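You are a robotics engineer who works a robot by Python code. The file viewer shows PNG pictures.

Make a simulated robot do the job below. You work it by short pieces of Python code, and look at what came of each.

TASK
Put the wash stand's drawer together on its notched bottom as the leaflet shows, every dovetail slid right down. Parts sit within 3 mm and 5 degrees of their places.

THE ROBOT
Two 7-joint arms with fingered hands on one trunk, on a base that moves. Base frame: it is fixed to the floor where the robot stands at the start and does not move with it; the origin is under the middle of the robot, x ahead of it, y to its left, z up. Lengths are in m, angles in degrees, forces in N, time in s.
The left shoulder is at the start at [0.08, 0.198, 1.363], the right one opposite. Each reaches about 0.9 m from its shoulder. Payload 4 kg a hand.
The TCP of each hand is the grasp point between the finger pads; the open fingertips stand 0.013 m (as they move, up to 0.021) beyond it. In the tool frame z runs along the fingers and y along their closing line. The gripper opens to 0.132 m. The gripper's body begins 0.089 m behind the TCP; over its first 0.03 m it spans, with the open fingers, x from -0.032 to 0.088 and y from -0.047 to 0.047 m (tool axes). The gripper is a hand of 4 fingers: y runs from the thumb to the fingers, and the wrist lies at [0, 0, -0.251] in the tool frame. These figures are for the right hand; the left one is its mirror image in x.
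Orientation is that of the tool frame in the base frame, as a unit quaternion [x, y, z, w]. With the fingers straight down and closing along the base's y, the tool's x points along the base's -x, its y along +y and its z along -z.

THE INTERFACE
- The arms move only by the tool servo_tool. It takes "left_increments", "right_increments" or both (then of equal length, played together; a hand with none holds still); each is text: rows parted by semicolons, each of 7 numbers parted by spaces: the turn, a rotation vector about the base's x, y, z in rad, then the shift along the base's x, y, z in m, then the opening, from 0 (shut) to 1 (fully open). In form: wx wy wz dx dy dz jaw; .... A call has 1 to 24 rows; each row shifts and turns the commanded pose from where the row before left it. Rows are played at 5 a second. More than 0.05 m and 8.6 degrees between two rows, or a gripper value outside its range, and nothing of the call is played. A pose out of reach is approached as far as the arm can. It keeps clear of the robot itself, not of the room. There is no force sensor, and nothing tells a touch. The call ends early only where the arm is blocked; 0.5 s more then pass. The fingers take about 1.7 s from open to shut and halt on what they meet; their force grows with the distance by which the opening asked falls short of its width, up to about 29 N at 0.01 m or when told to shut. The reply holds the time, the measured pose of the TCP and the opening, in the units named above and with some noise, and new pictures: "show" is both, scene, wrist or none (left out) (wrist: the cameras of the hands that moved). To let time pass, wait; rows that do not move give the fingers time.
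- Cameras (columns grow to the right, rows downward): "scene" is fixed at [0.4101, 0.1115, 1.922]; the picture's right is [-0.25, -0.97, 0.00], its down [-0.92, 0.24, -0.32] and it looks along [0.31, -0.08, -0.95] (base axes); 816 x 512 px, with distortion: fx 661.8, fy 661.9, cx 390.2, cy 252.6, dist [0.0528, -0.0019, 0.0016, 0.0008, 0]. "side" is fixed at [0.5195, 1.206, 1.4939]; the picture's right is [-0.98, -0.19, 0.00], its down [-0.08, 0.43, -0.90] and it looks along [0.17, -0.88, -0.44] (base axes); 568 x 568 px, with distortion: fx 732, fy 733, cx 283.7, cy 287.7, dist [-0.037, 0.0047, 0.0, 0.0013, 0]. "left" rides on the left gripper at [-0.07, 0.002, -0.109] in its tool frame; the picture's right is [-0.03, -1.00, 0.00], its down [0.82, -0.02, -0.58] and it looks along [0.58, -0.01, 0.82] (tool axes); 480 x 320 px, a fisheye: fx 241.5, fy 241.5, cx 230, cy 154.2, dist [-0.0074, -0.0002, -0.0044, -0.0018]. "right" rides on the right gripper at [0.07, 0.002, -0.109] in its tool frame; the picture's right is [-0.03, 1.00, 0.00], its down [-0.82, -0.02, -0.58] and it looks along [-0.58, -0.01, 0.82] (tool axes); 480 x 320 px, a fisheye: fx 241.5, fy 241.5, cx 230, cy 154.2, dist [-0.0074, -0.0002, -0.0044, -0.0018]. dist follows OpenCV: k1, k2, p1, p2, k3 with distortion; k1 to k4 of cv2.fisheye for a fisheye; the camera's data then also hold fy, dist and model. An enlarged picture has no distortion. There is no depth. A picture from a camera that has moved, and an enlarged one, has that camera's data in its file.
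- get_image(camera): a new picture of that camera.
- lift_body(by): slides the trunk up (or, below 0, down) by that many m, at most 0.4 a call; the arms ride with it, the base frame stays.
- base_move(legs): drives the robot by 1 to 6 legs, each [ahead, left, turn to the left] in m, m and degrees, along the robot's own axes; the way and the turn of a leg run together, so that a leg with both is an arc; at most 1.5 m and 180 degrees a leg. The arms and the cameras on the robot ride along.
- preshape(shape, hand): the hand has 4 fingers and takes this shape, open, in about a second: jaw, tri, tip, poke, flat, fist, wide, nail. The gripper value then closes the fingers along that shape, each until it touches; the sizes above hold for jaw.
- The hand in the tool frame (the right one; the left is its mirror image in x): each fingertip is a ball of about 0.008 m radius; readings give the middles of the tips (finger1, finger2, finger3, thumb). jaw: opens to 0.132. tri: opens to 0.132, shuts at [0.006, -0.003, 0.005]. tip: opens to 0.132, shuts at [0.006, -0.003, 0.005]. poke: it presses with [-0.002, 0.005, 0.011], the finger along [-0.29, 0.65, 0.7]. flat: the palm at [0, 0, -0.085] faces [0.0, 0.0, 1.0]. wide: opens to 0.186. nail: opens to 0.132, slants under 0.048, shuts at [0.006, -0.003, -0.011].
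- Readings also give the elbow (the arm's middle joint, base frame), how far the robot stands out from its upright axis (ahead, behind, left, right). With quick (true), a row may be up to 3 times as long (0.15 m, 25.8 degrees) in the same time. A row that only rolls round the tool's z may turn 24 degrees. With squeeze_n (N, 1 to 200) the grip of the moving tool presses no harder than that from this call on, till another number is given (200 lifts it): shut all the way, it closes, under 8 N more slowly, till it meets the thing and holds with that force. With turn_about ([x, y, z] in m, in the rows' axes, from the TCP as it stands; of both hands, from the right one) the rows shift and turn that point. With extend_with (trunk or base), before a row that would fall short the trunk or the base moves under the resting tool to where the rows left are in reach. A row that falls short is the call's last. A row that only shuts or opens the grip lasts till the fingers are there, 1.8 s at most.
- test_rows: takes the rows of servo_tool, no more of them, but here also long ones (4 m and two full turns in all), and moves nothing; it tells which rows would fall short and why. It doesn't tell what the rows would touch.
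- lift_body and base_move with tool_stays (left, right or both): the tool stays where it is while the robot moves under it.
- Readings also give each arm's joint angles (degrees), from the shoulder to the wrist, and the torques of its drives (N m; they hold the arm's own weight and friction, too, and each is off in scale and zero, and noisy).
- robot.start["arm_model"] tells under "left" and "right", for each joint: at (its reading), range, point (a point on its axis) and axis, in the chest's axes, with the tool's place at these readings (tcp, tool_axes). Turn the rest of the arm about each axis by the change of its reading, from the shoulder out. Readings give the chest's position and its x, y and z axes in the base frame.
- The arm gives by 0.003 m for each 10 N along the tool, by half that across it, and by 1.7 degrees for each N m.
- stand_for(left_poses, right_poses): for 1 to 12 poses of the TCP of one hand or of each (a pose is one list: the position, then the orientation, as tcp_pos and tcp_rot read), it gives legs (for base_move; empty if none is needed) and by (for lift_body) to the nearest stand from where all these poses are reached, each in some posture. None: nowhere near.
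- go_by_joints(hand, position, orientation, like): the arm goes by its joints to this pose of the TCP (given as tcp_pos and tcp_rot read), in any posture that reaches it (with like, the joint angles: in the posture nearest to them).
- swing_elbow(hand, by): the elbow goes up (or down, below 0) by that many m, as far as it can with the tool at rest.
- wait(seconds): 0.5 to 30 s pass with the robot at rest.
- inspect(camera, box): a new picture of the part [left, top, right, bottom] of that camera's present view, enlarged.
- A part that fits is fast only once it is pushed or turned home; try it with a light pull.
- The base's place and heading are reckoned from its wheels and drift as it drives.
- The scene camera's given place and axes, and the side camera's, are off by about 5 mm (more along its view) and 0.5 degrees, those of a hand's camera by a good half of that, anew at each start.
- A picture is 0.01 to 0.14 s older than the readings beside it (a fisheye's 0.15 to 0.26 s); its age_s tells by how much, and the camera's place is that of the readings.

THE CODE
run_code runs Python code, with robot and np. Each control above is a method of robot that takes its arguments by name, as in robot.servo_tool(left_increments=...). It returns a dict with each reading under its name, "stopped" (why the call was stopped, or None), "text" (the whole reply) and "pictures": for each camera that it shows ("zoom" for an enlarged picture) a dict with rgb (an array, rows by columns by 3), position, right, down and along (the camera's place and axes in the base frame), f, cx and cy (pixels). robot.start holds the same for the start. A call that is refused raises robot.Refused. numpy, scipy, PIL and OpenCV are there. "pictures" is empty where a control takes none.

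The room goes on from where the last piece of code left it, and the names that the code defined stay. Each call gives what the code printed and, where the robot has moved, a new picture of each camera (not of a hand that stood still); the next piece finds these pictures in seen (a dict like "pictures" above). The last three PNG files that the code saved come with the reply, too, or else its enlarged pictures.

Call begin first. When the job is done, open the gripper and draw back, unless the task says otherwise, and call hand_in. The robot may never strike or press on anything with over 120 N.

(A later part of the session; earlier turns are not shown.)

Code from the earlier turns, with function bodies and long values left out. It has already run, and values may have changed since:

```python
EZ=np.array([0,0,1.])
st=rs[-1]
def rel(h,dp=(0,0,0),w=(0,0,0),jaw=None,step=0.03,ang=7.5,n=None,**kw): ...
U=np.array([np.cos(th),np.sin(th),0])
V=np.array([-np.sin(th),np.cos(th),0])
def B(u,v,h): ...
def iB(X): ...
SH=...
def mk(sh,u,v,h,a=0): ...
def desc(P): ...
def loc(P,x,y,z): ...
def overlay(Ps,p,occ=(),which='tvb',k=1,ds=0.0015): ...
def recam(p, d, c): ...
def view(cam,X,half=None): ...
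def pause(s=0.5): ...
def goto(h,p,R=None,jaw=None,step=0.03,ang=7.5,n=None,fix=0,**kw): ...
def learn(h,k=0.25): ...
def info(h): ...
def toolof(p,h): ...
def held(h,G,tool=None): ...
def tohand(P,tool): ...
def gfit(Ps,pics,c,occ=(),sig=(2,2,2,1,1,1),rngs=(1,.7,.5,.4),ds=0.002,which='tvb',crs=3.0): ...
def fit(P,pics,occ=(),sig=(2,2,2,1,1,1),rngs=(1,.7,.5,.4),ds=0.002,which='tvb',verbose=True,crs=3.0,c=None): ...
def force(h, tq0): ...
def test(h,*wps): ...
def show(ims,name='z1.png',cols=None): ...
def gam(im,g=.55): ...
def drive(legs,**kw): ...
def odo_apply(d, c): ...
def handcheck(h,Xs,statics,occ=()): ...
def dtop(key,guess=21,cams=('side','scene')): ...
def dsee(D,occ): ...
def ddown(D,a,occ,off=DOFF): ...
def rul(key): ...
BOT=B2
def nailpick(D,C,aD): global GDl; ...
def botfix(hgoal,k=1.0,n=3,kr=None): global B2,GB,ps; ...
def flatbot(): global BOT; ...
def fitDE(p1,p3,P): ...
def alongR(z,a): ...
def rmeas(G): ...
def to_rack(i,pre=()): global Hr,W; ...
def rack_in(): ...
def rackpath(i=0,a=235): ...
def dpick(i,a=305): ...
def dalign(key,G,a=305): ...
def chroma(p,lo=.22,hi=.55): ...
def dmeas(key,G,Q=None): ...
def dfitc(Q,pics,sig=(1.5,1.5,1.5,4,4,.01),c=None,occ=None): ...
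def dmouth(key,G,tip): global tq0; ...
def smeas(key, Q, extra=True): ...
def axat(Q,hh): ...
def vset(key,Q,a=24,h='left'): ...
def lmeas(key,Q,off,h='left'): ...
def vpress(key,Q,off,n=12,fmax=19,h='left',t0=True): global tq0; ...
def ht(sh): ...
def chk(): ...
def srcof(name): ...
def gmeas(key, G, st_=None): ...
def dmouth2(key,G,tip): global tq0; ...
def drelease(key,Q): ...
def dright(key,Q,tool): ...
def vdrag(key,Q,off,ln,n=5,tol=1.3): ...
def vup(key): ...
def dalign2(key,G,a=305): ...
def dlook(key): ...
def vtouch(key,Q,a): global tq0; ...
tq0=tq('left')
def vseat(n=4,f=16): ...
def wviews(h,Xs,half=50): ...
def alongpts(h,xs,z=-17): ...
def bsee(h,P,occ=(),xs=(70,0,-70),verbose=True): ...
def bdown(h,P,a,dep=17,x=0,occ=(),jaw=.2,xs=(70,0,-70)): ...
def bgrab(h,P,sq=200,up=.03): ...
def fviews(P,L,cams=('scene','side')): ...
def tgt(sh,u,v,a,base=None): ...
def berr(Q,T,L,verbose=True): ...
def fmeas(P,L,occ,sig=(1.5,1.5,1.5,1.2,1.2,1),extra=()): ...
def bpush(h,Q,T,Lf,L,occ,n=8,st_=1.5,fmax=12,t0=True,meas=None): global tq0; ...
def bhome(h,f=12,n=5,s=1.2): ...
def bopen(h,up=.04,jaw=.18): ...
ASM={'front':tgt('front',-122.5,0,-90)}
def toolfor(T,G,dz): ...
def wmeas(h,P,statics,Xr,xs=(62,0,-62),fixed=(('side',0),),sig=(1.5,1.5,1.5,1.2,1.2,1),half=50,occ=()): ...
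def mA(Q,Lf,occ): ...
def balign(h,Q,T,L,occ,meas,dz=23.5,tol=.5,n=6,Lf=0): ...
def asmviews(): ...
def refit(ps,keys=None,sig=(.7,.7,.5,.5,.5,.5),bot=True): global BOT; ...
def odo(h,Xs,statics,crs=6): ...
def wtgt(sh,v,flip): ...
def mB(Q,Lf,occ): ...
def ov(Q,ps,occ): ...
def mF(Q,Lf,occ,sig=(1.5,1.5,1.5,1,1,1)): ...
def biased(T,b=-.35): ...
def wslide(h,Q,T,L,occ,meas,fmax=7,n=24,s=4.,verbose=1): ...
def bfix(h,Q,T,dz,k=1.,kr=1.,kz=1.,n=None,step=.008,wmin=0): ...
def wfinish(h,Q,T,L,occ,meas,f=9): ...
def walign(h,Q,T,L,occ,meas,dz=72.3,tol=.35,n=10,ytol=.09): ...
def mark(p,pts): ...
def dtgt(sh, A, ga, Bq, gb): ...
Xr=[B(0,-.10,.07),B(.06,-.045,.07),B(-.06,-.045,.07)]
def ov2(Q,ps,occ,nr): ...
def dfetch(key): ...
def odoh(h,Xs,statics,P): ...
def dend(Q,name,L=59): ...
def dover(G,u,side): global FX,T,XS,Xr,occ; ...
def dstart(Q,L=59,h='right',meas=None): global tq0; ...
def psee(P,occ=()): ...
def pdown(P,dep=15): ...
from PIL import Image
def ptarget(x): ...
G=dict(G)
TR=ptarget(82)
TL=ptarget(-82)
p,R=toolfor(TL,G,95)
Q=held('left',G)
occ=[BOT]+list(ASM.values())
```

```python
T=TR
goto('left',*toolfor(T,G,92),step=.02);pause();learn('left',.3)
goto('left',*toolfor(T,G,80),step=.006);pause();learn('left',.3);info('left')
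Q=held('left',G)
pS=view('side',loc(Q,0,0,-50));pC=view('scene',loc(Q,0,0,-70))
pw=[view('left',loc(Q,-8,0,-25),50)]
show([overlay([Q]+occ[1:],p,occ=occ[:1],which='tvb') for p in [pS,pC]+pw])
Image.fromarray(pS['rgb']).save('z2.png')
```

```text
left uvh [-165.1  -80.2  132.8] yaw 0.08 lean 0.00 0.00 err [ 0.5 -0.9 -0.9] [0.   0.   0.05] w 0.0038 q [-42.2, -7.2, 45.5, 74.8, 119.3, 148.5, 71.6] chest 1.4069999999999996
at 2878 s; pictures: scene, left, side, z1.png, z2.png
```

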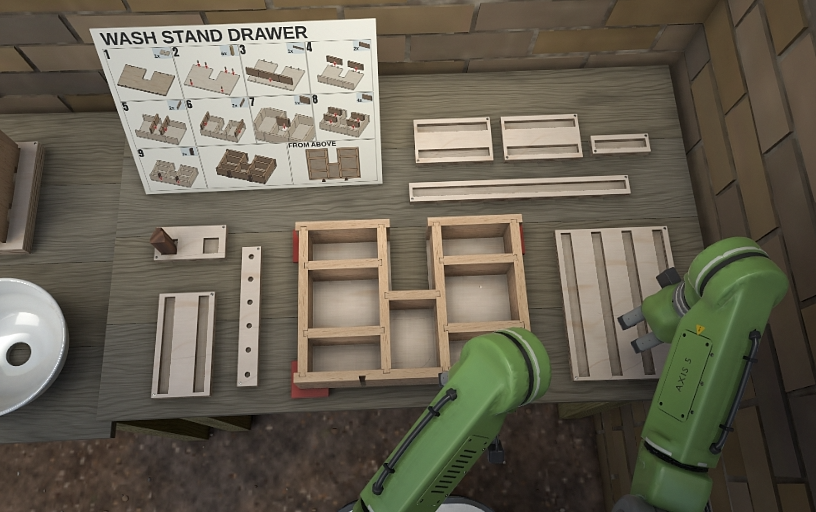

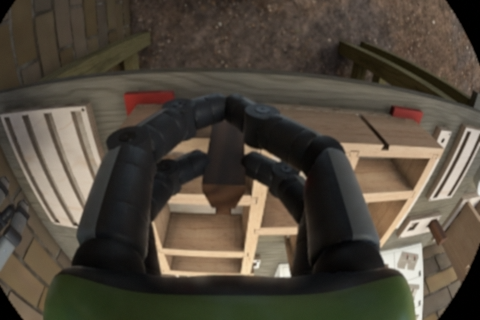

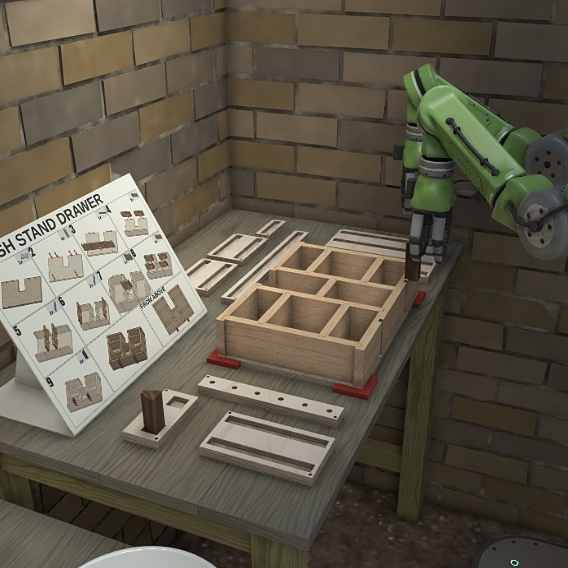

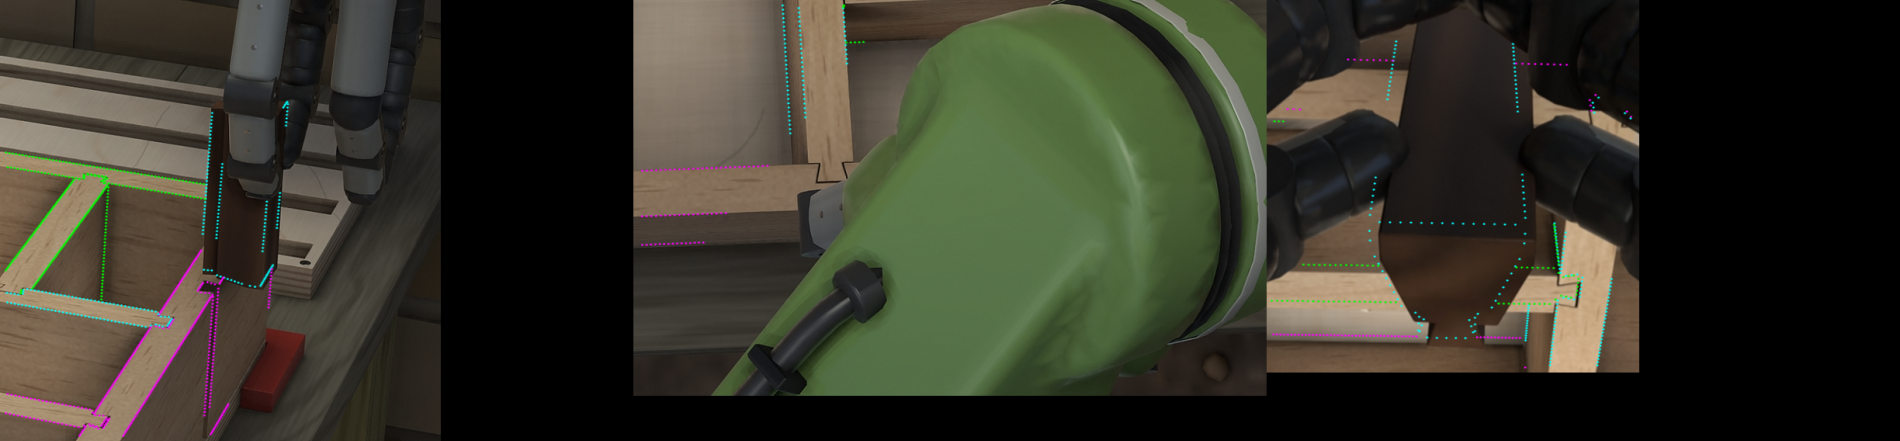

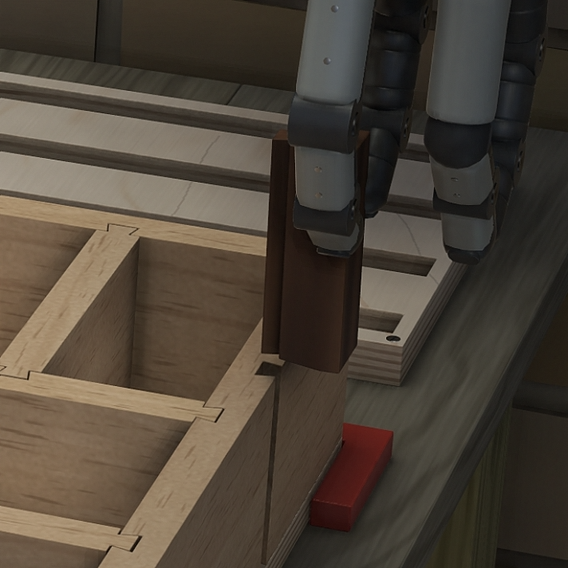

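```python
def mP(P,Lf,statics,sig=(1.5,1.5,1.5,1.2,1.2,1)):
    h='left';nr=len(Xr)
    ps,tool=wviews(h,list(Xr)+[loc(P,-8,0,-5),loc(P,-19.6,0,-40)],42)
    c=tool[0]-.1*tool[1][:,2]
    d,cov,inl=gfit(statics,ps,c,occ=[P],sig=(1.2,1.2,1,.25,.25,.25),rngs=(1.5,1,.6,.4),which='t',ds=.0015,crs=2.5)
    ps=[recam(p,d,c) for p in ps];tool=toolof(ps[0],h)
    pf=[view('side',loc(P,0,0,-42))]
    Q=fit(P,ps[nr:]+pf,occ=list(statics),sig=sig,crs=2.5,verbose=False,ds=.001);Q['reg']=inl;Q['d']=d;Q['tool']=tool
    return Q,ps+pf
Xr=[B(-.122,.06,.07),B(-.122,-.02,.07),B(-.122,-.16,.07),B(0,-.05,.07),B(.03,-.15,.07)]
for k in range(2):
    Q,ps=mP(Q,0,occ);berr(Q,T,10);print(Q['reg'],np.round(Q['d'][:3]*1000,2),np.round(np.degrees(Q['d'][3:]),2),np.round(np.sqrt(np.diag(Q['cov']))*[1000,1000,1000,57,57,57],2),np.round(tohand(Q,Q['tool'])['t']*1000,2))
show([overlay([Q]+occ[1:],p,occ=occ[:1],which='tvb' if i>=len(Xr) else 't') for i,p in enumerate(ps)],cols=4)
```

```text
foot at [-140.  -81.] [-1.48  3.03 79.05]  at [-120.  -81.] [-1.49  2.93 78.48] rot uvh [ 1.5   1.64 -0.31] ['74/106', '51/75', '164/194']
['64/91', '51/51', '13/13', '18/20', '2/16', '12/17', '5/7', '4/4', '5/7', '24/24', '249/257', '68/71', '67/81', '18/36', '72/135', '95/184', '96/108', '25/29', '90/90', '7/10', '49/71', '9/22', '2/4'] [ 1.82 -1.24  0.93] [ 0.26 -0.09  0.06] [0.06 0.06 0.08 0.11 0.08 0.19] [ 36.3    2.34 -15.76]
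  foot at [-140.  -81.] [-1.52  3.09 79.13]  at [-120.  -81.] [-1.53  2.97 78.54] rot uvh [ 1.53  1.7  -0.37] ['73/106', '48/66', '167/193']
['63/91', '51/51', '13/13', '19/20', '2/16', '12/17', '5/7', '4/4', '5/7', '24/24', '249/257', '68/71', '66/81', '16/36', '71/135', '98/184', '100/108', '25/32', '105/105', '11/14', '43/63', '10/24', '2/7'] [ 1.81 -1.27  0.91] [ 0.27 -0.09  0.07] [0.06 0.06 0.07 0.11 0.08 0.19] [ 36.32   2.35 -15.8 ]
at 2878 s; pictures: z1.png
```

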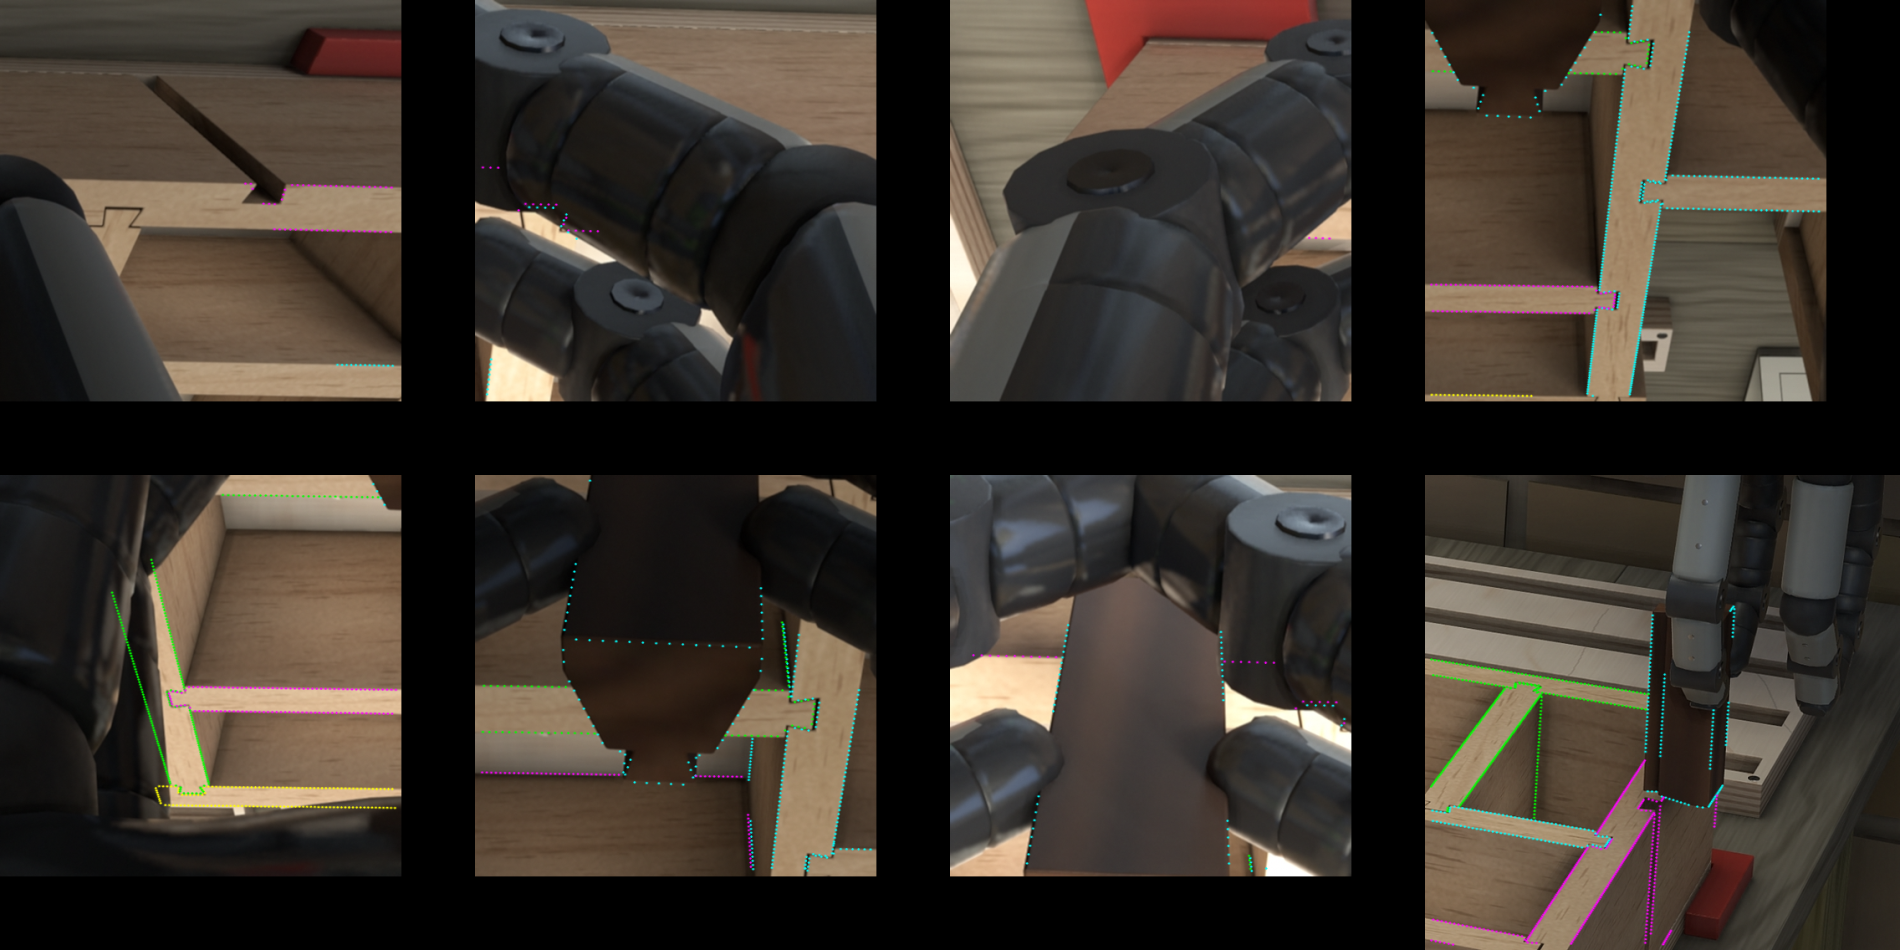

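```python
Xr=[B(-.122,.11,.07),B(0,-.05,.07),B(.05,-.13,.07),B(-.03,.14,.07)]
Q,ps,e,w=walign('left',Q,T,10,occ,mP,dz=75,tol=.35,ytol=.33,n=5)
print(np.round(tohand(Q,Q['tool'])['t']*1000,2))
show([overlay([Q]+occ[1:],p,occ=occ[:1],which='tvb' if i>=len(Xr) else 't') for i,p in enumerate(ps)],cols=4)
Image.fromarray(ps[-1]['rgb']).save('z2.png')
```

```text
foot at [-140.  -81.] [ 0.3   0.16 76.63]  at [-120.  -81.] [ 0.3   0.03 76.47] rot uvh [ 0.46  0.46 -0.37] ['77/109', '44/65', '162/186']
  foot at [-140.  -81.] [-0.07  0.91 74.98]  at [-120.  -81.] [-0.07  0.92 74.97] rot uvh [-0.12  0.05  0.03] ['72/105', '45/66', '151/181']
  foot at [-140.  -81.] [-0.09 -0.1  75.36]  at [-120.  -81.] [-0.09 -0.04 75.31] rot uvh [-0.04  0.13  0.17] ['70/105', '37/63', '149/173']
[ 36.57   2.35 -15.37]
at 2882 s; pictures: scene, left, side, z1.png, z2.png
```

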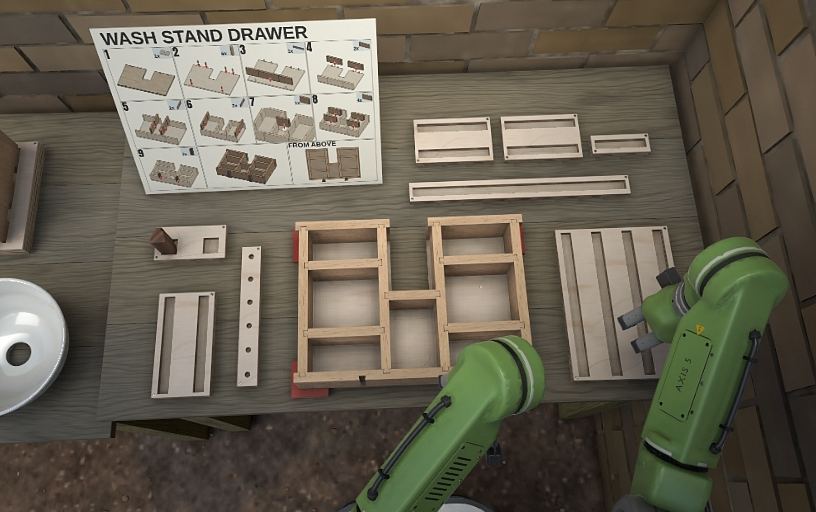

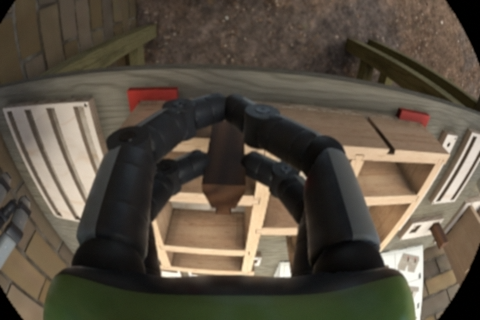

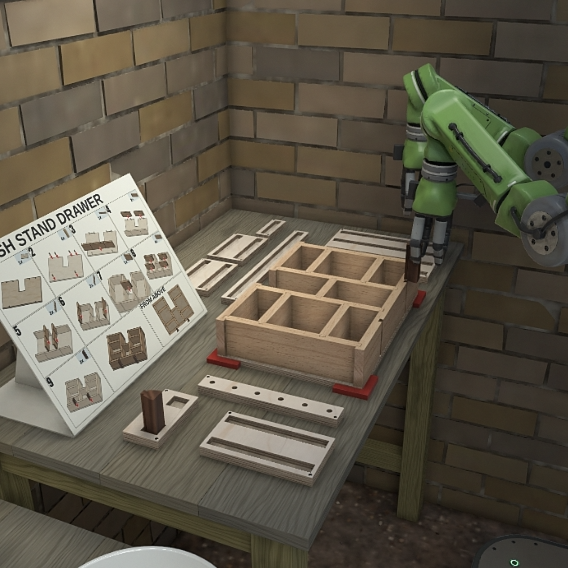

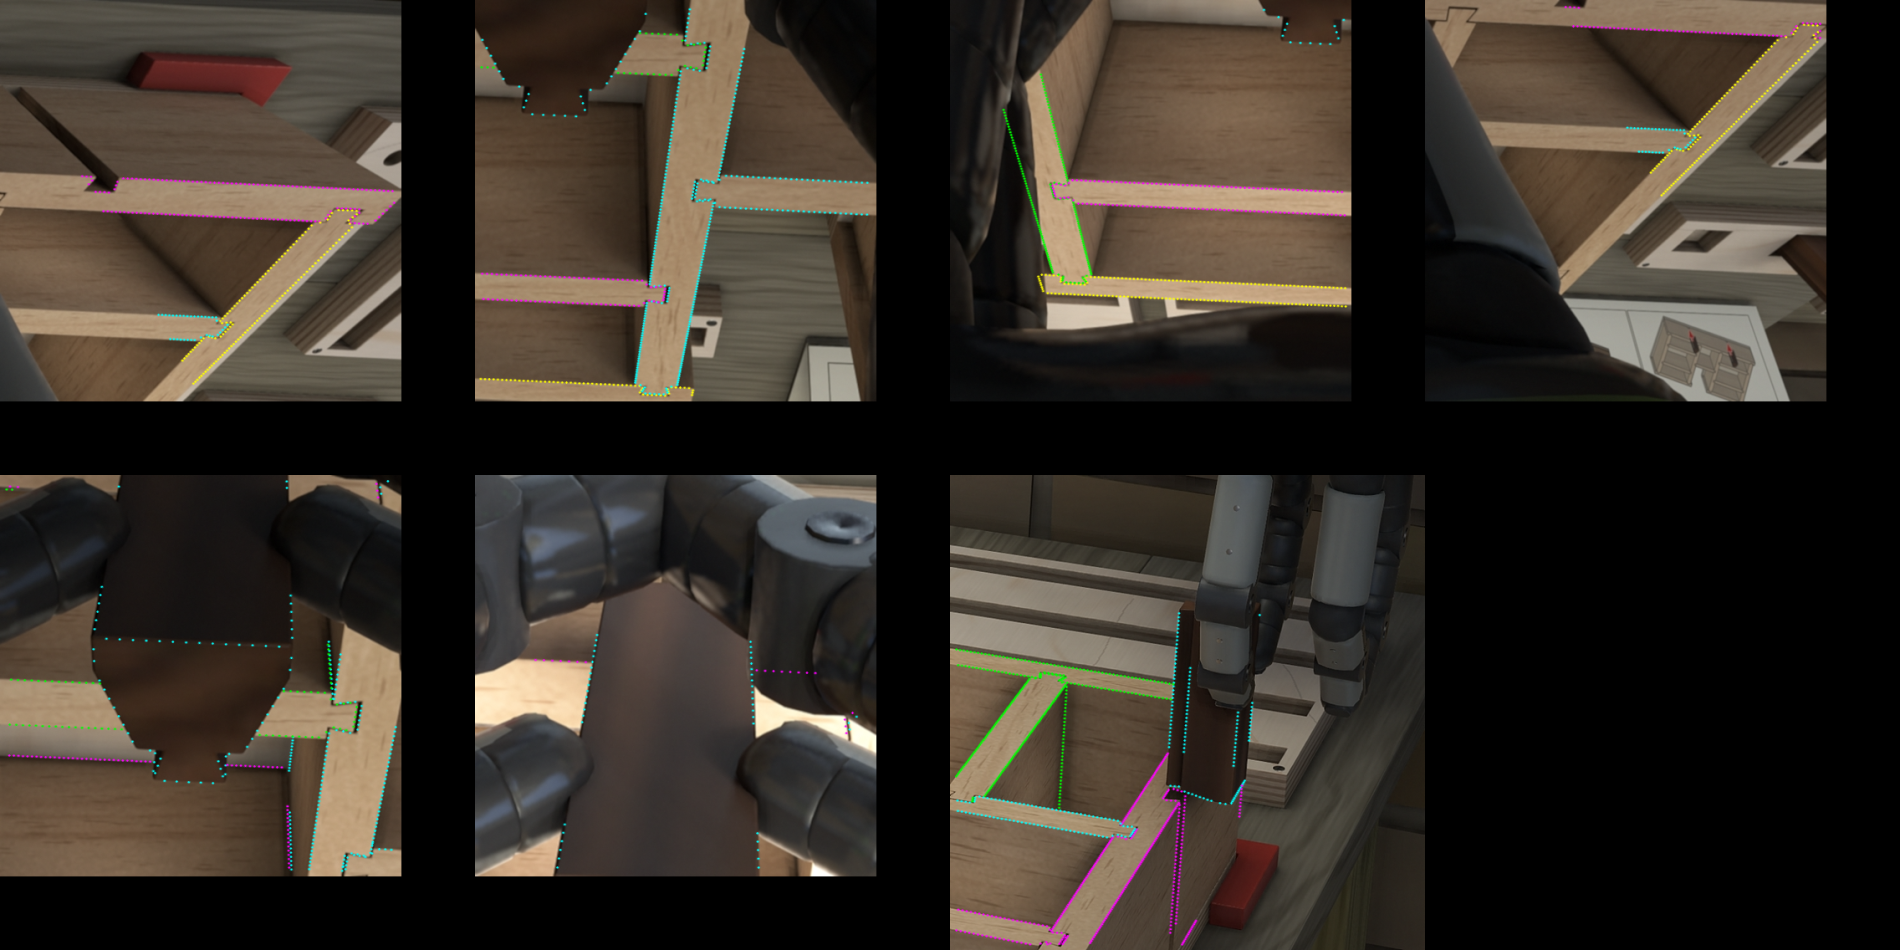

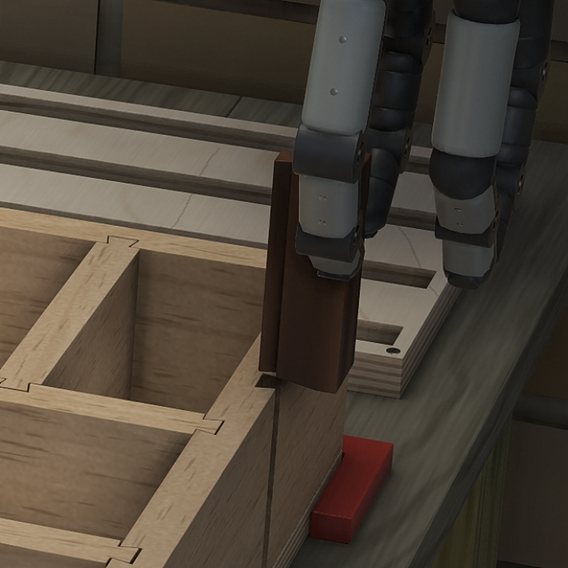

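```python
Q,ps,e=dstart(Q,10,h='left',meas=mP)
print(np.round(tohand(Q,Q['tool'])['t']*1000,2))
show([overlay([Q]+occ[1:],p,occ=occ[:1],which='tvb') for p in ps[len(Xr):]]+[ps[-1]['rgb']],cols=4)
```

```text
foot at [-140.  -81.] [-1.    0.29 71.84]  at [-120.  -81.] [-1.    0.38 71.88] rot uvh [ 0.05 -0.11  0.26] ['103/108', '52/64', '137/187']
  foot at [-140.  -81.] [-0.43 -0.12 72.56]  at [-120.  -81.] [-0.43 -0.07 72.54] rot uvh [-0.04  0.06  0.16] ['71/103', '38/64', '132/169']
F [ 0.8 -0.9 -0.8]  foot at [-140.  -81.] [-0.3   0.32 71.81]  at [-120.  -81.] [-0.3   0.39 71.83] rot uvh [ 0.02 -0.08  0.21] ['105/112', '51/62', '137/185']
F [ 1.1 -1.3 -1.3]  foot at [-140.  -81.] [-0.04 -0.2  69.9 ]  at [-120.  -81.] [-0.04 -0.14 69.93] rot uvh [-0.02 -0.08  0.17] ['91/103', '48/66', '139/181']
F [ 1.1 -1.2 -1.1]  foot at [-140.  -81.] [ 0.07 -0.43 68.62]  at [-120.  -81.] [ 0.07 -0.43 68.64] rot uvh [-0.14 -0.05  0.  ] ['78/110', '40/67', '151/179']
F [ 0.8 -1.  -0.8]  foot at [-140.  -81.] [ 0.11 -0.25 67.13]  at [-120.  -81.] [ 0.11 -0.26 67.14] rot uvh [-0.21 -0.02 -0.01] ['72/104', '38/65', '142/178']
F [ 0.8 -1.  -0.6]  foot at [-140.  -81.] [ 0.11 -0.34 66.06]  at [-120.  -81.] [ 0.11 -0.35 66.04] rot uvh [-0.27  0.05 -0.02] ['78/111', '40/65', '150/179']
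F [ 0.6 -1.1 -0.6]  foot at [-140.  -81.] [ 0.11 -0.27 65.09]  at [-120.  -81.] [ 0.11 -0.28 65.2 ] rot uvh [-0.29 -0.32 -0.02] ['79/104', '41/67', '136/176']
[ 36.34   2.33 -15.49]
at 2892 s; pictures: scene, left, side, z1.png
```

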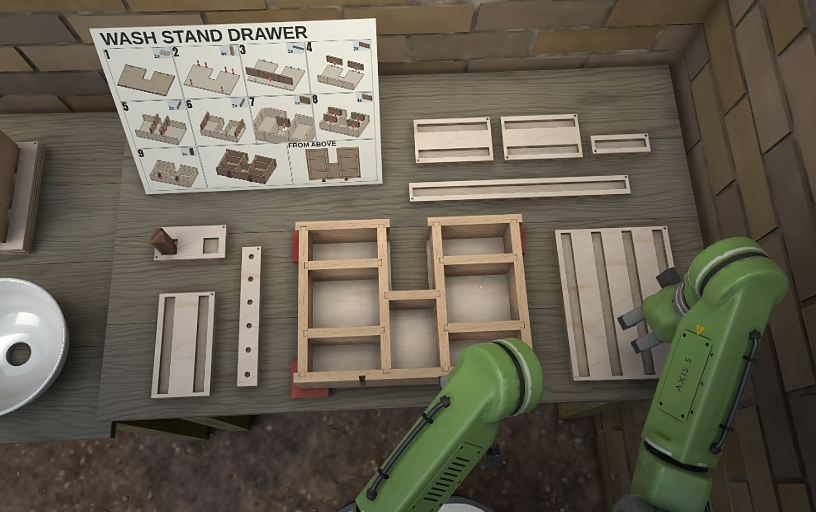

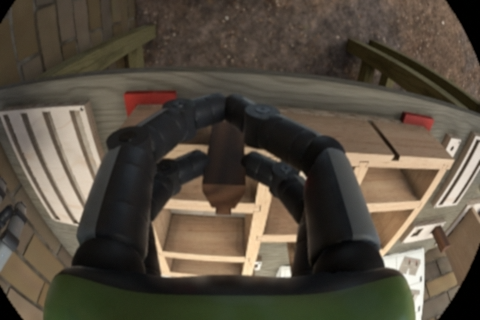

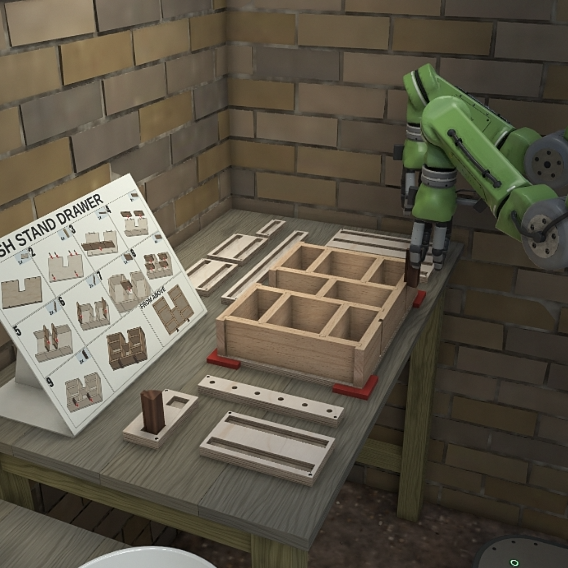

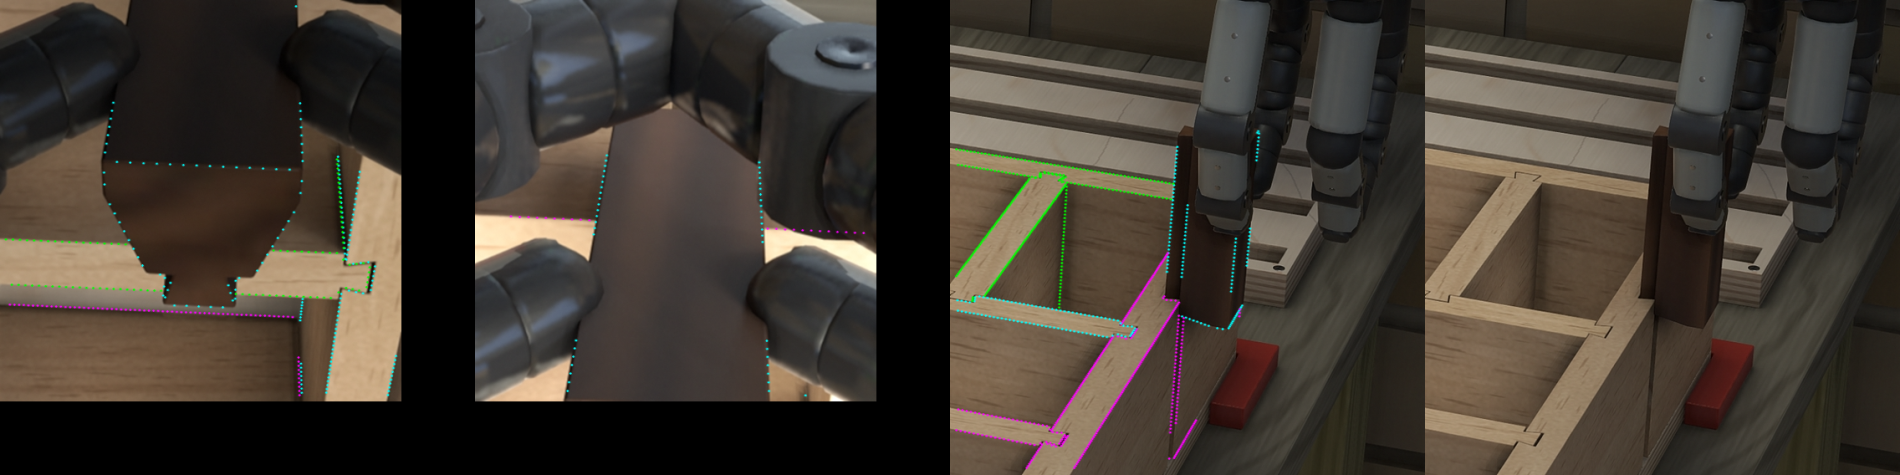

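```python
Q,ps,e,w,F=wslide('left',Q,T,10,occ,mP,n=11)
print(np.round(tohand(Q,Q['tool'])['t']*1000,2))
show([overlay([Q]+occ[1:],p,occ=occ[:1],which='tvb') for p in ps[len(Xr):]]+[ps[-1]['rgb']],cols=4)
```

```text
F [ 0.7 -0.9 -0.5] [ 0.06 -0.3  60.99] [ 0.06 -0.3  61.09] rot [-0.18 -0.28 -0.  ]
F [ 0.5 -0.1 -0.5] [ 0.02 -0.07 56.57] [ 0.02 -0.   56.63] rot [ 0.48 -0.17  0.19]
F [ 0.6 -1.1 -0.5] [ 0.11 -0.16 52.97] [ 0.11 -0.2  53.05] rot [-0.16 -0.21 -0.13]
F [ 0.6 -1.3 -0.2] [-0.26  0.27 49.38] [-0.26  0.17 49.68] rot [ 0.11 -0.85 -0.29]
F [ 0.8 -1.1 -0.3] [ 0.07  0.25 45.81] [ 0.06  0.18 46.01] rot [ 0.16 -0.56 -0.21]
F [ 0.6 -0.9 -0.2] [ 0.08 -0.27 41.44] [ 0.08 -0.36 41.59] rot [-0.31 -0.43 -0.26]
F [ 0.6 -1.1 -0.3] [ 0.03  0.33 37.45] [ 0.03  0.28 37.53] rot [ 0.13 -0.23 -0.16]
F [ 0.6 -0.7 -0.3] [-0.07 -0.05 32.82] [-0.07 -0.06 32.83] rot [ 0.21 -0.02 -0.03]
F [ 0.5 -0.8 -0.3] [ 0.05  0.35 29.27] [ 0.05  0.34 29.33] rot [ 0.27 -0.17 -0.02]
F [ 0.2 -0.7  0.2] [ 0.09 -0.13 25.43] [ 0.09 -0.19 25.51] rot [-0.26 -0.2  -0.16]
F [ 0.7 -1.5 -0.2] [ 0.27 -0.11 20.67] [ 0.27 -0.31 20.76] rot [-1.05 -0.26 -0.56]
[ 34.31   2.41 -17.26]
at 2908 s; pictures: scene, left, side, z1.png
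```

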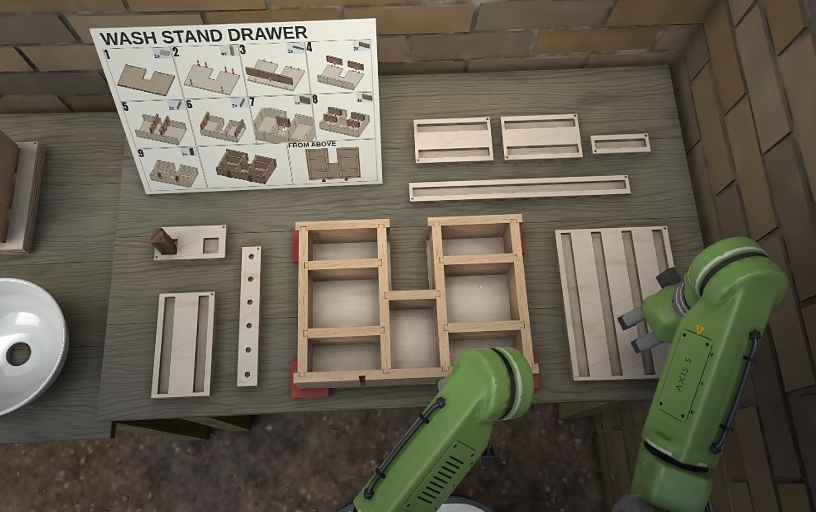

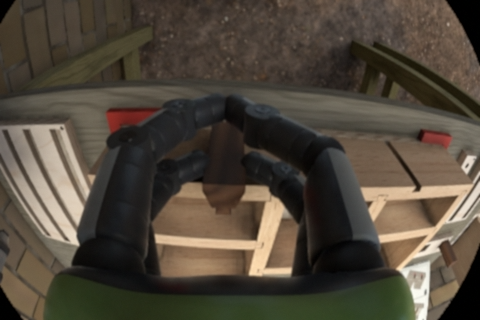

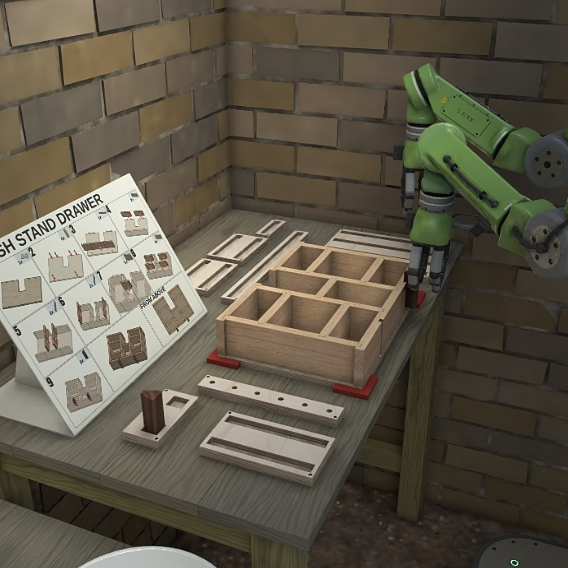

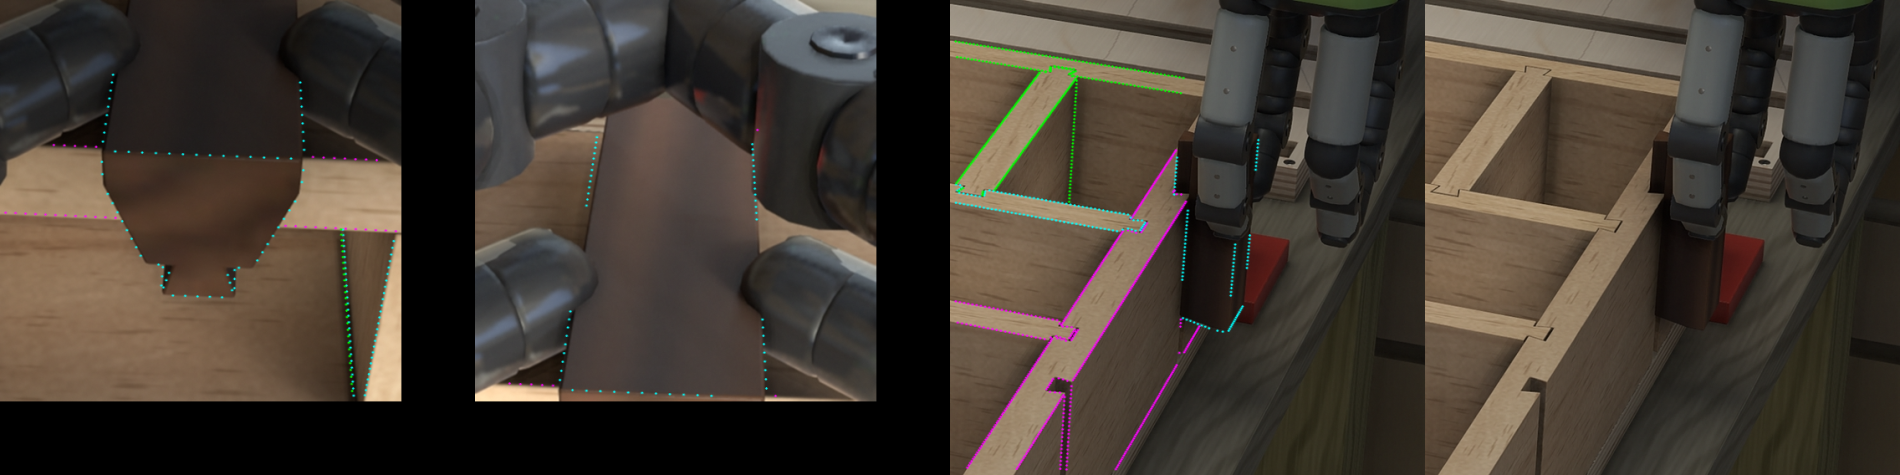

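```python
Q['R']=T['R'].copy()
mP2=lambda P,L,o: mP(P,L,o,sig=(1,1,1.5,.3,.3,.6))
Q,ps,e,w,F=wslide('left',Q,T,10,occ,mP2,n=11)
print(np.round(tohand(Q,Q['tool'])['t']*1000,2));info('left')
show([overlay([Q]+occ[1:],p,occ=occ[:1],which='tvb') for p in ps[len(Xr):]]+[ps[-1]['rgb']],cols=4)
```

```text
F [ 0.2 -1.1  0.7] [ 0.16 -0.14 17.7 ] [ 0.16 -0.26 17.82] rot [-0.38 -0.34 -0.34]
F [ 0.4 -1.2  0.5] [ 0.22 -0.09 14.09] [ 0.22 -0.22 14.17] rot [-0.4  -0.23 -0.35]
F [ 0.4 -1.2  0.2] [ 0.22 -0.08  9.88] [ 0.22 -0.2  10.07] rot [-0.42 -0.53 -0.36]
F [ 0.1 -0.8  1.1] [ 0.22 -0.1   6.43] [ 0.22 -0.21  6.61] rot [-0.53 -0.49 -0.31]
F [ 0.4 -0.5  0.3] [ 0.15 -0.5   2.32] [ 0.15 -0.58  2.43] rot [-0.5  -0.31 -0.21]
F [ 0.4 -0.8  0.2] [ 0.25 -0.42  1.27] [ 0.25 -0.49  1.39] rot [-0.55 -0.35 -0.21]
F [-0.1  0.3  0.9] [ 0.06 -0.58  0.3 ] [ 0.06 -0.67  0.33] rot [-0.51 -0.07 -0.24]
[ 36.8    2.24 -15.32]
left uvh [-164.7  -80.6   53.3] yaw 0.67 lean 1.68 -1.66 err [0.9 0.7 2.1] [-0.2   0.07  0.13] w 0.0038 q [-42.4, -3.6, 28.3, 78.7, 135.5, 126.0, 88.6] chest 1.4069999999999996
at 2917 s; pictures: scene, left, side, z1.png
```

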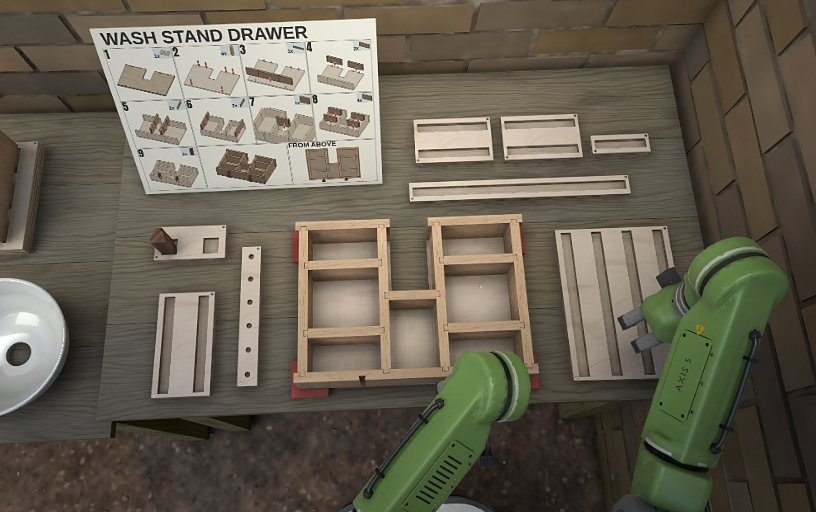

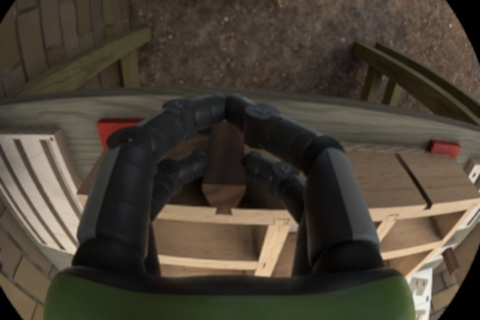

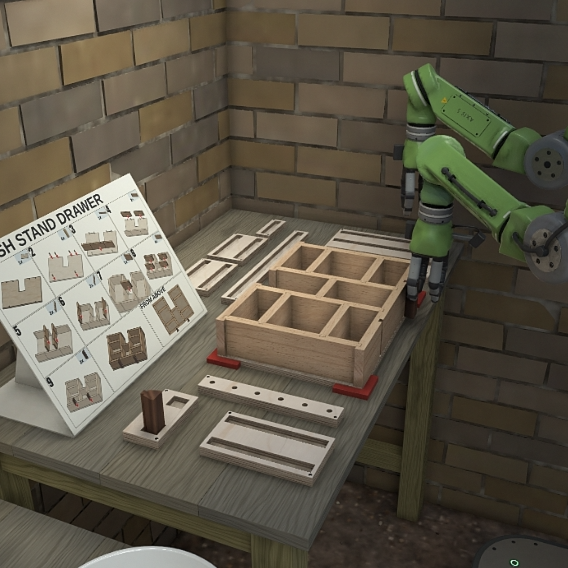

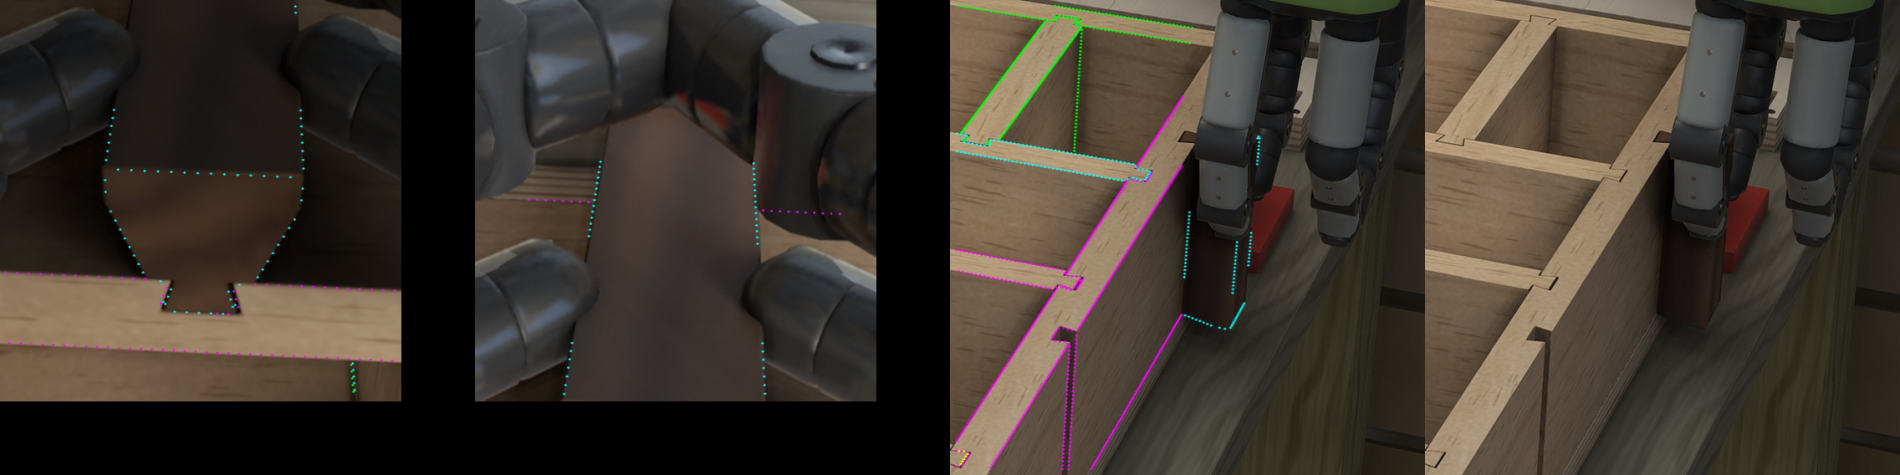

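```python
tot=bhome('left',f=5,n=4,s=1.)
Q,ps=mP2(Q,0,occ);e,w=berr(Q,T,10)
if e[:,2].max()<.8:
    rel('left',EZ*(tot-.7)/1000,n=3);pause();print(force('left',tq0))
    rel('left',jaw=.2,n=6);pause();rel('left',jaw=.3,n=4);pause()
    print(np.round(np.array(st['left_fingertips'])*1000,1).tolist())
    Q,ps=mP2(Q,0,occ);e,w=berr(Q,T,10)
    rel('left',-U*.004+EZ*.008,n=3);rel('left',EZ*.06,step=.012);pause();info('left')
show([overlay([Q]+occ[1:],p,occ=occ[:1],which='tvb') for p in ps[len(Xr):]]+[ps[-1]['rgb']],cols=4)
```

```text
F [-0.3 -0.4  2.1]
F [-1.   0.3  5. ]
  foot at [-140.  -81.] [ 0.26 -0.61 -0.31]  at [-120.  -81.] [ 0.26 -0.75 -0.1 ] rot uvh [-0.54 -0.6  -0.38] ['76/100', '48/62', '83/120']
[-0.9326  0.593   4.5707]
[[-18.0, 27.3, 5.2], [16.8, 28.2, 5.6], [18.9, -28.4, 4.8], [-18.5, -27.5, 4.7]]
  foot at [-140.  -81.] [-0.27  1.24  0.4 ]  at [-120.  -81.] [-0.29  0.45  0.53] rot uvh [-0.06 -0.36 -2.27] ['90/140', '105/128', '89/136']
left uvh [-169.3  -80.2  118.4] yaw 0.67 lean 1.67 -1.55 err [ 0.2  1.  -0.1] [-0.09  0.08  0.13] w 0.0401 q [-42.8, -7.3, 39.7, 81.3, 122.2, 145.0, 75.6] chest 1.4031999999999996
at 2928 s; pictures: scene, left, side, z1.png
```

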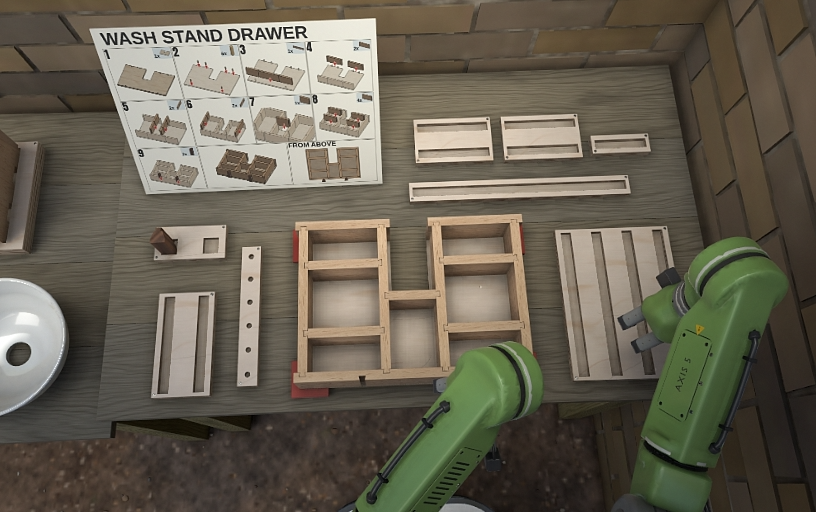

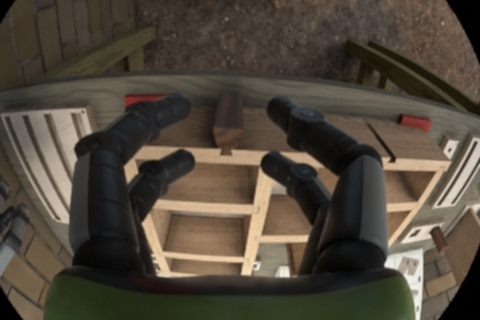

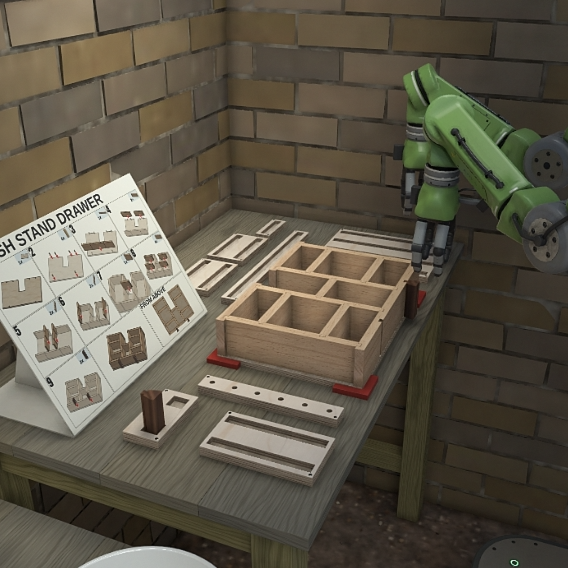

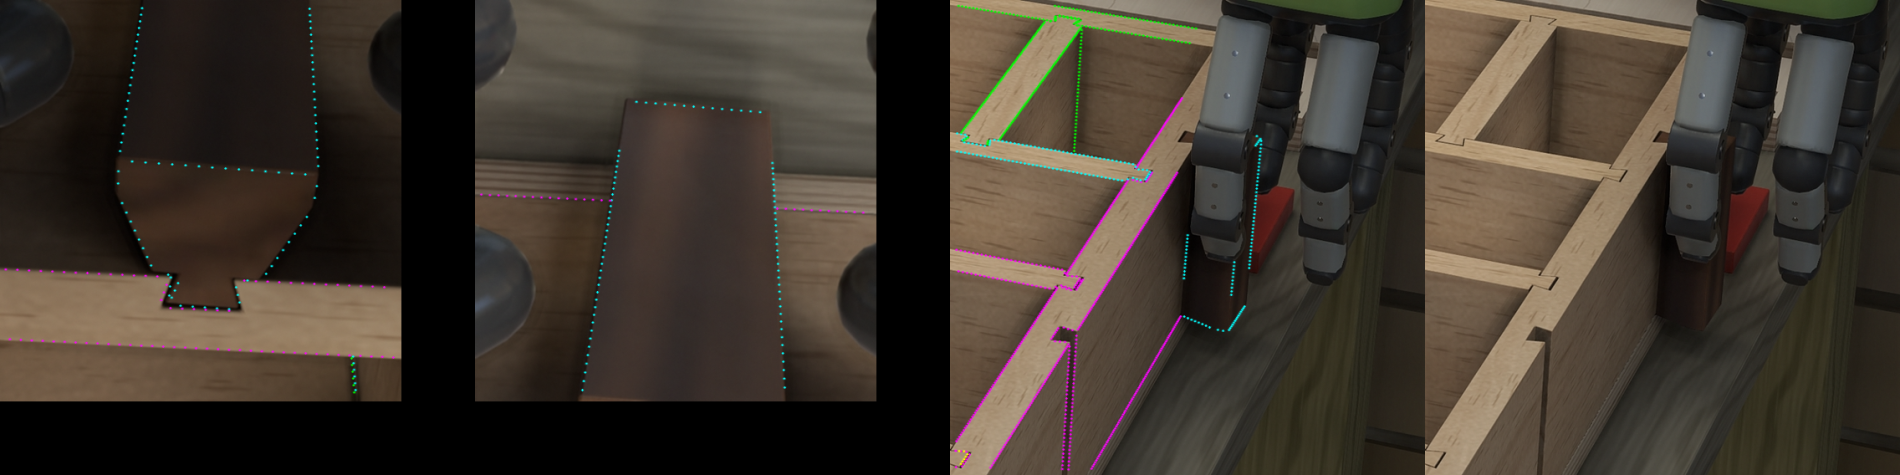

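```python
for k in range(2):
    Q,ps=mP(Q,0,occ,sig=(1,1,1,.7,.7,2));e,w=berr(Q,T,10)
show([gam(overlay([Q]+occ[1:],p,occ=occ[:1],which='tvb')) for p in ps[len(Xr):]]+[gam(ps[-3]['rgb'])],cols=4)
PR=Q
```

```text
foot at [-140.  -81.] [-0.1   0.95  0.05]  at [-120.  -81.] [-0.15 -0.34  0.11] rot uvh [-0.09 -0.17 -3.71] ['159/187', '157/182', '180/274']
  foot at [-140.  -81.] [-0.12  0.96  0.08]  at [-120.  -81.] [-0.16 -0.35  0.13] rot uvh [-0.1  -0.15 -3.76] ['158/187', '158/184', '183/274']
at 2928 s; pictures: z1.png
```

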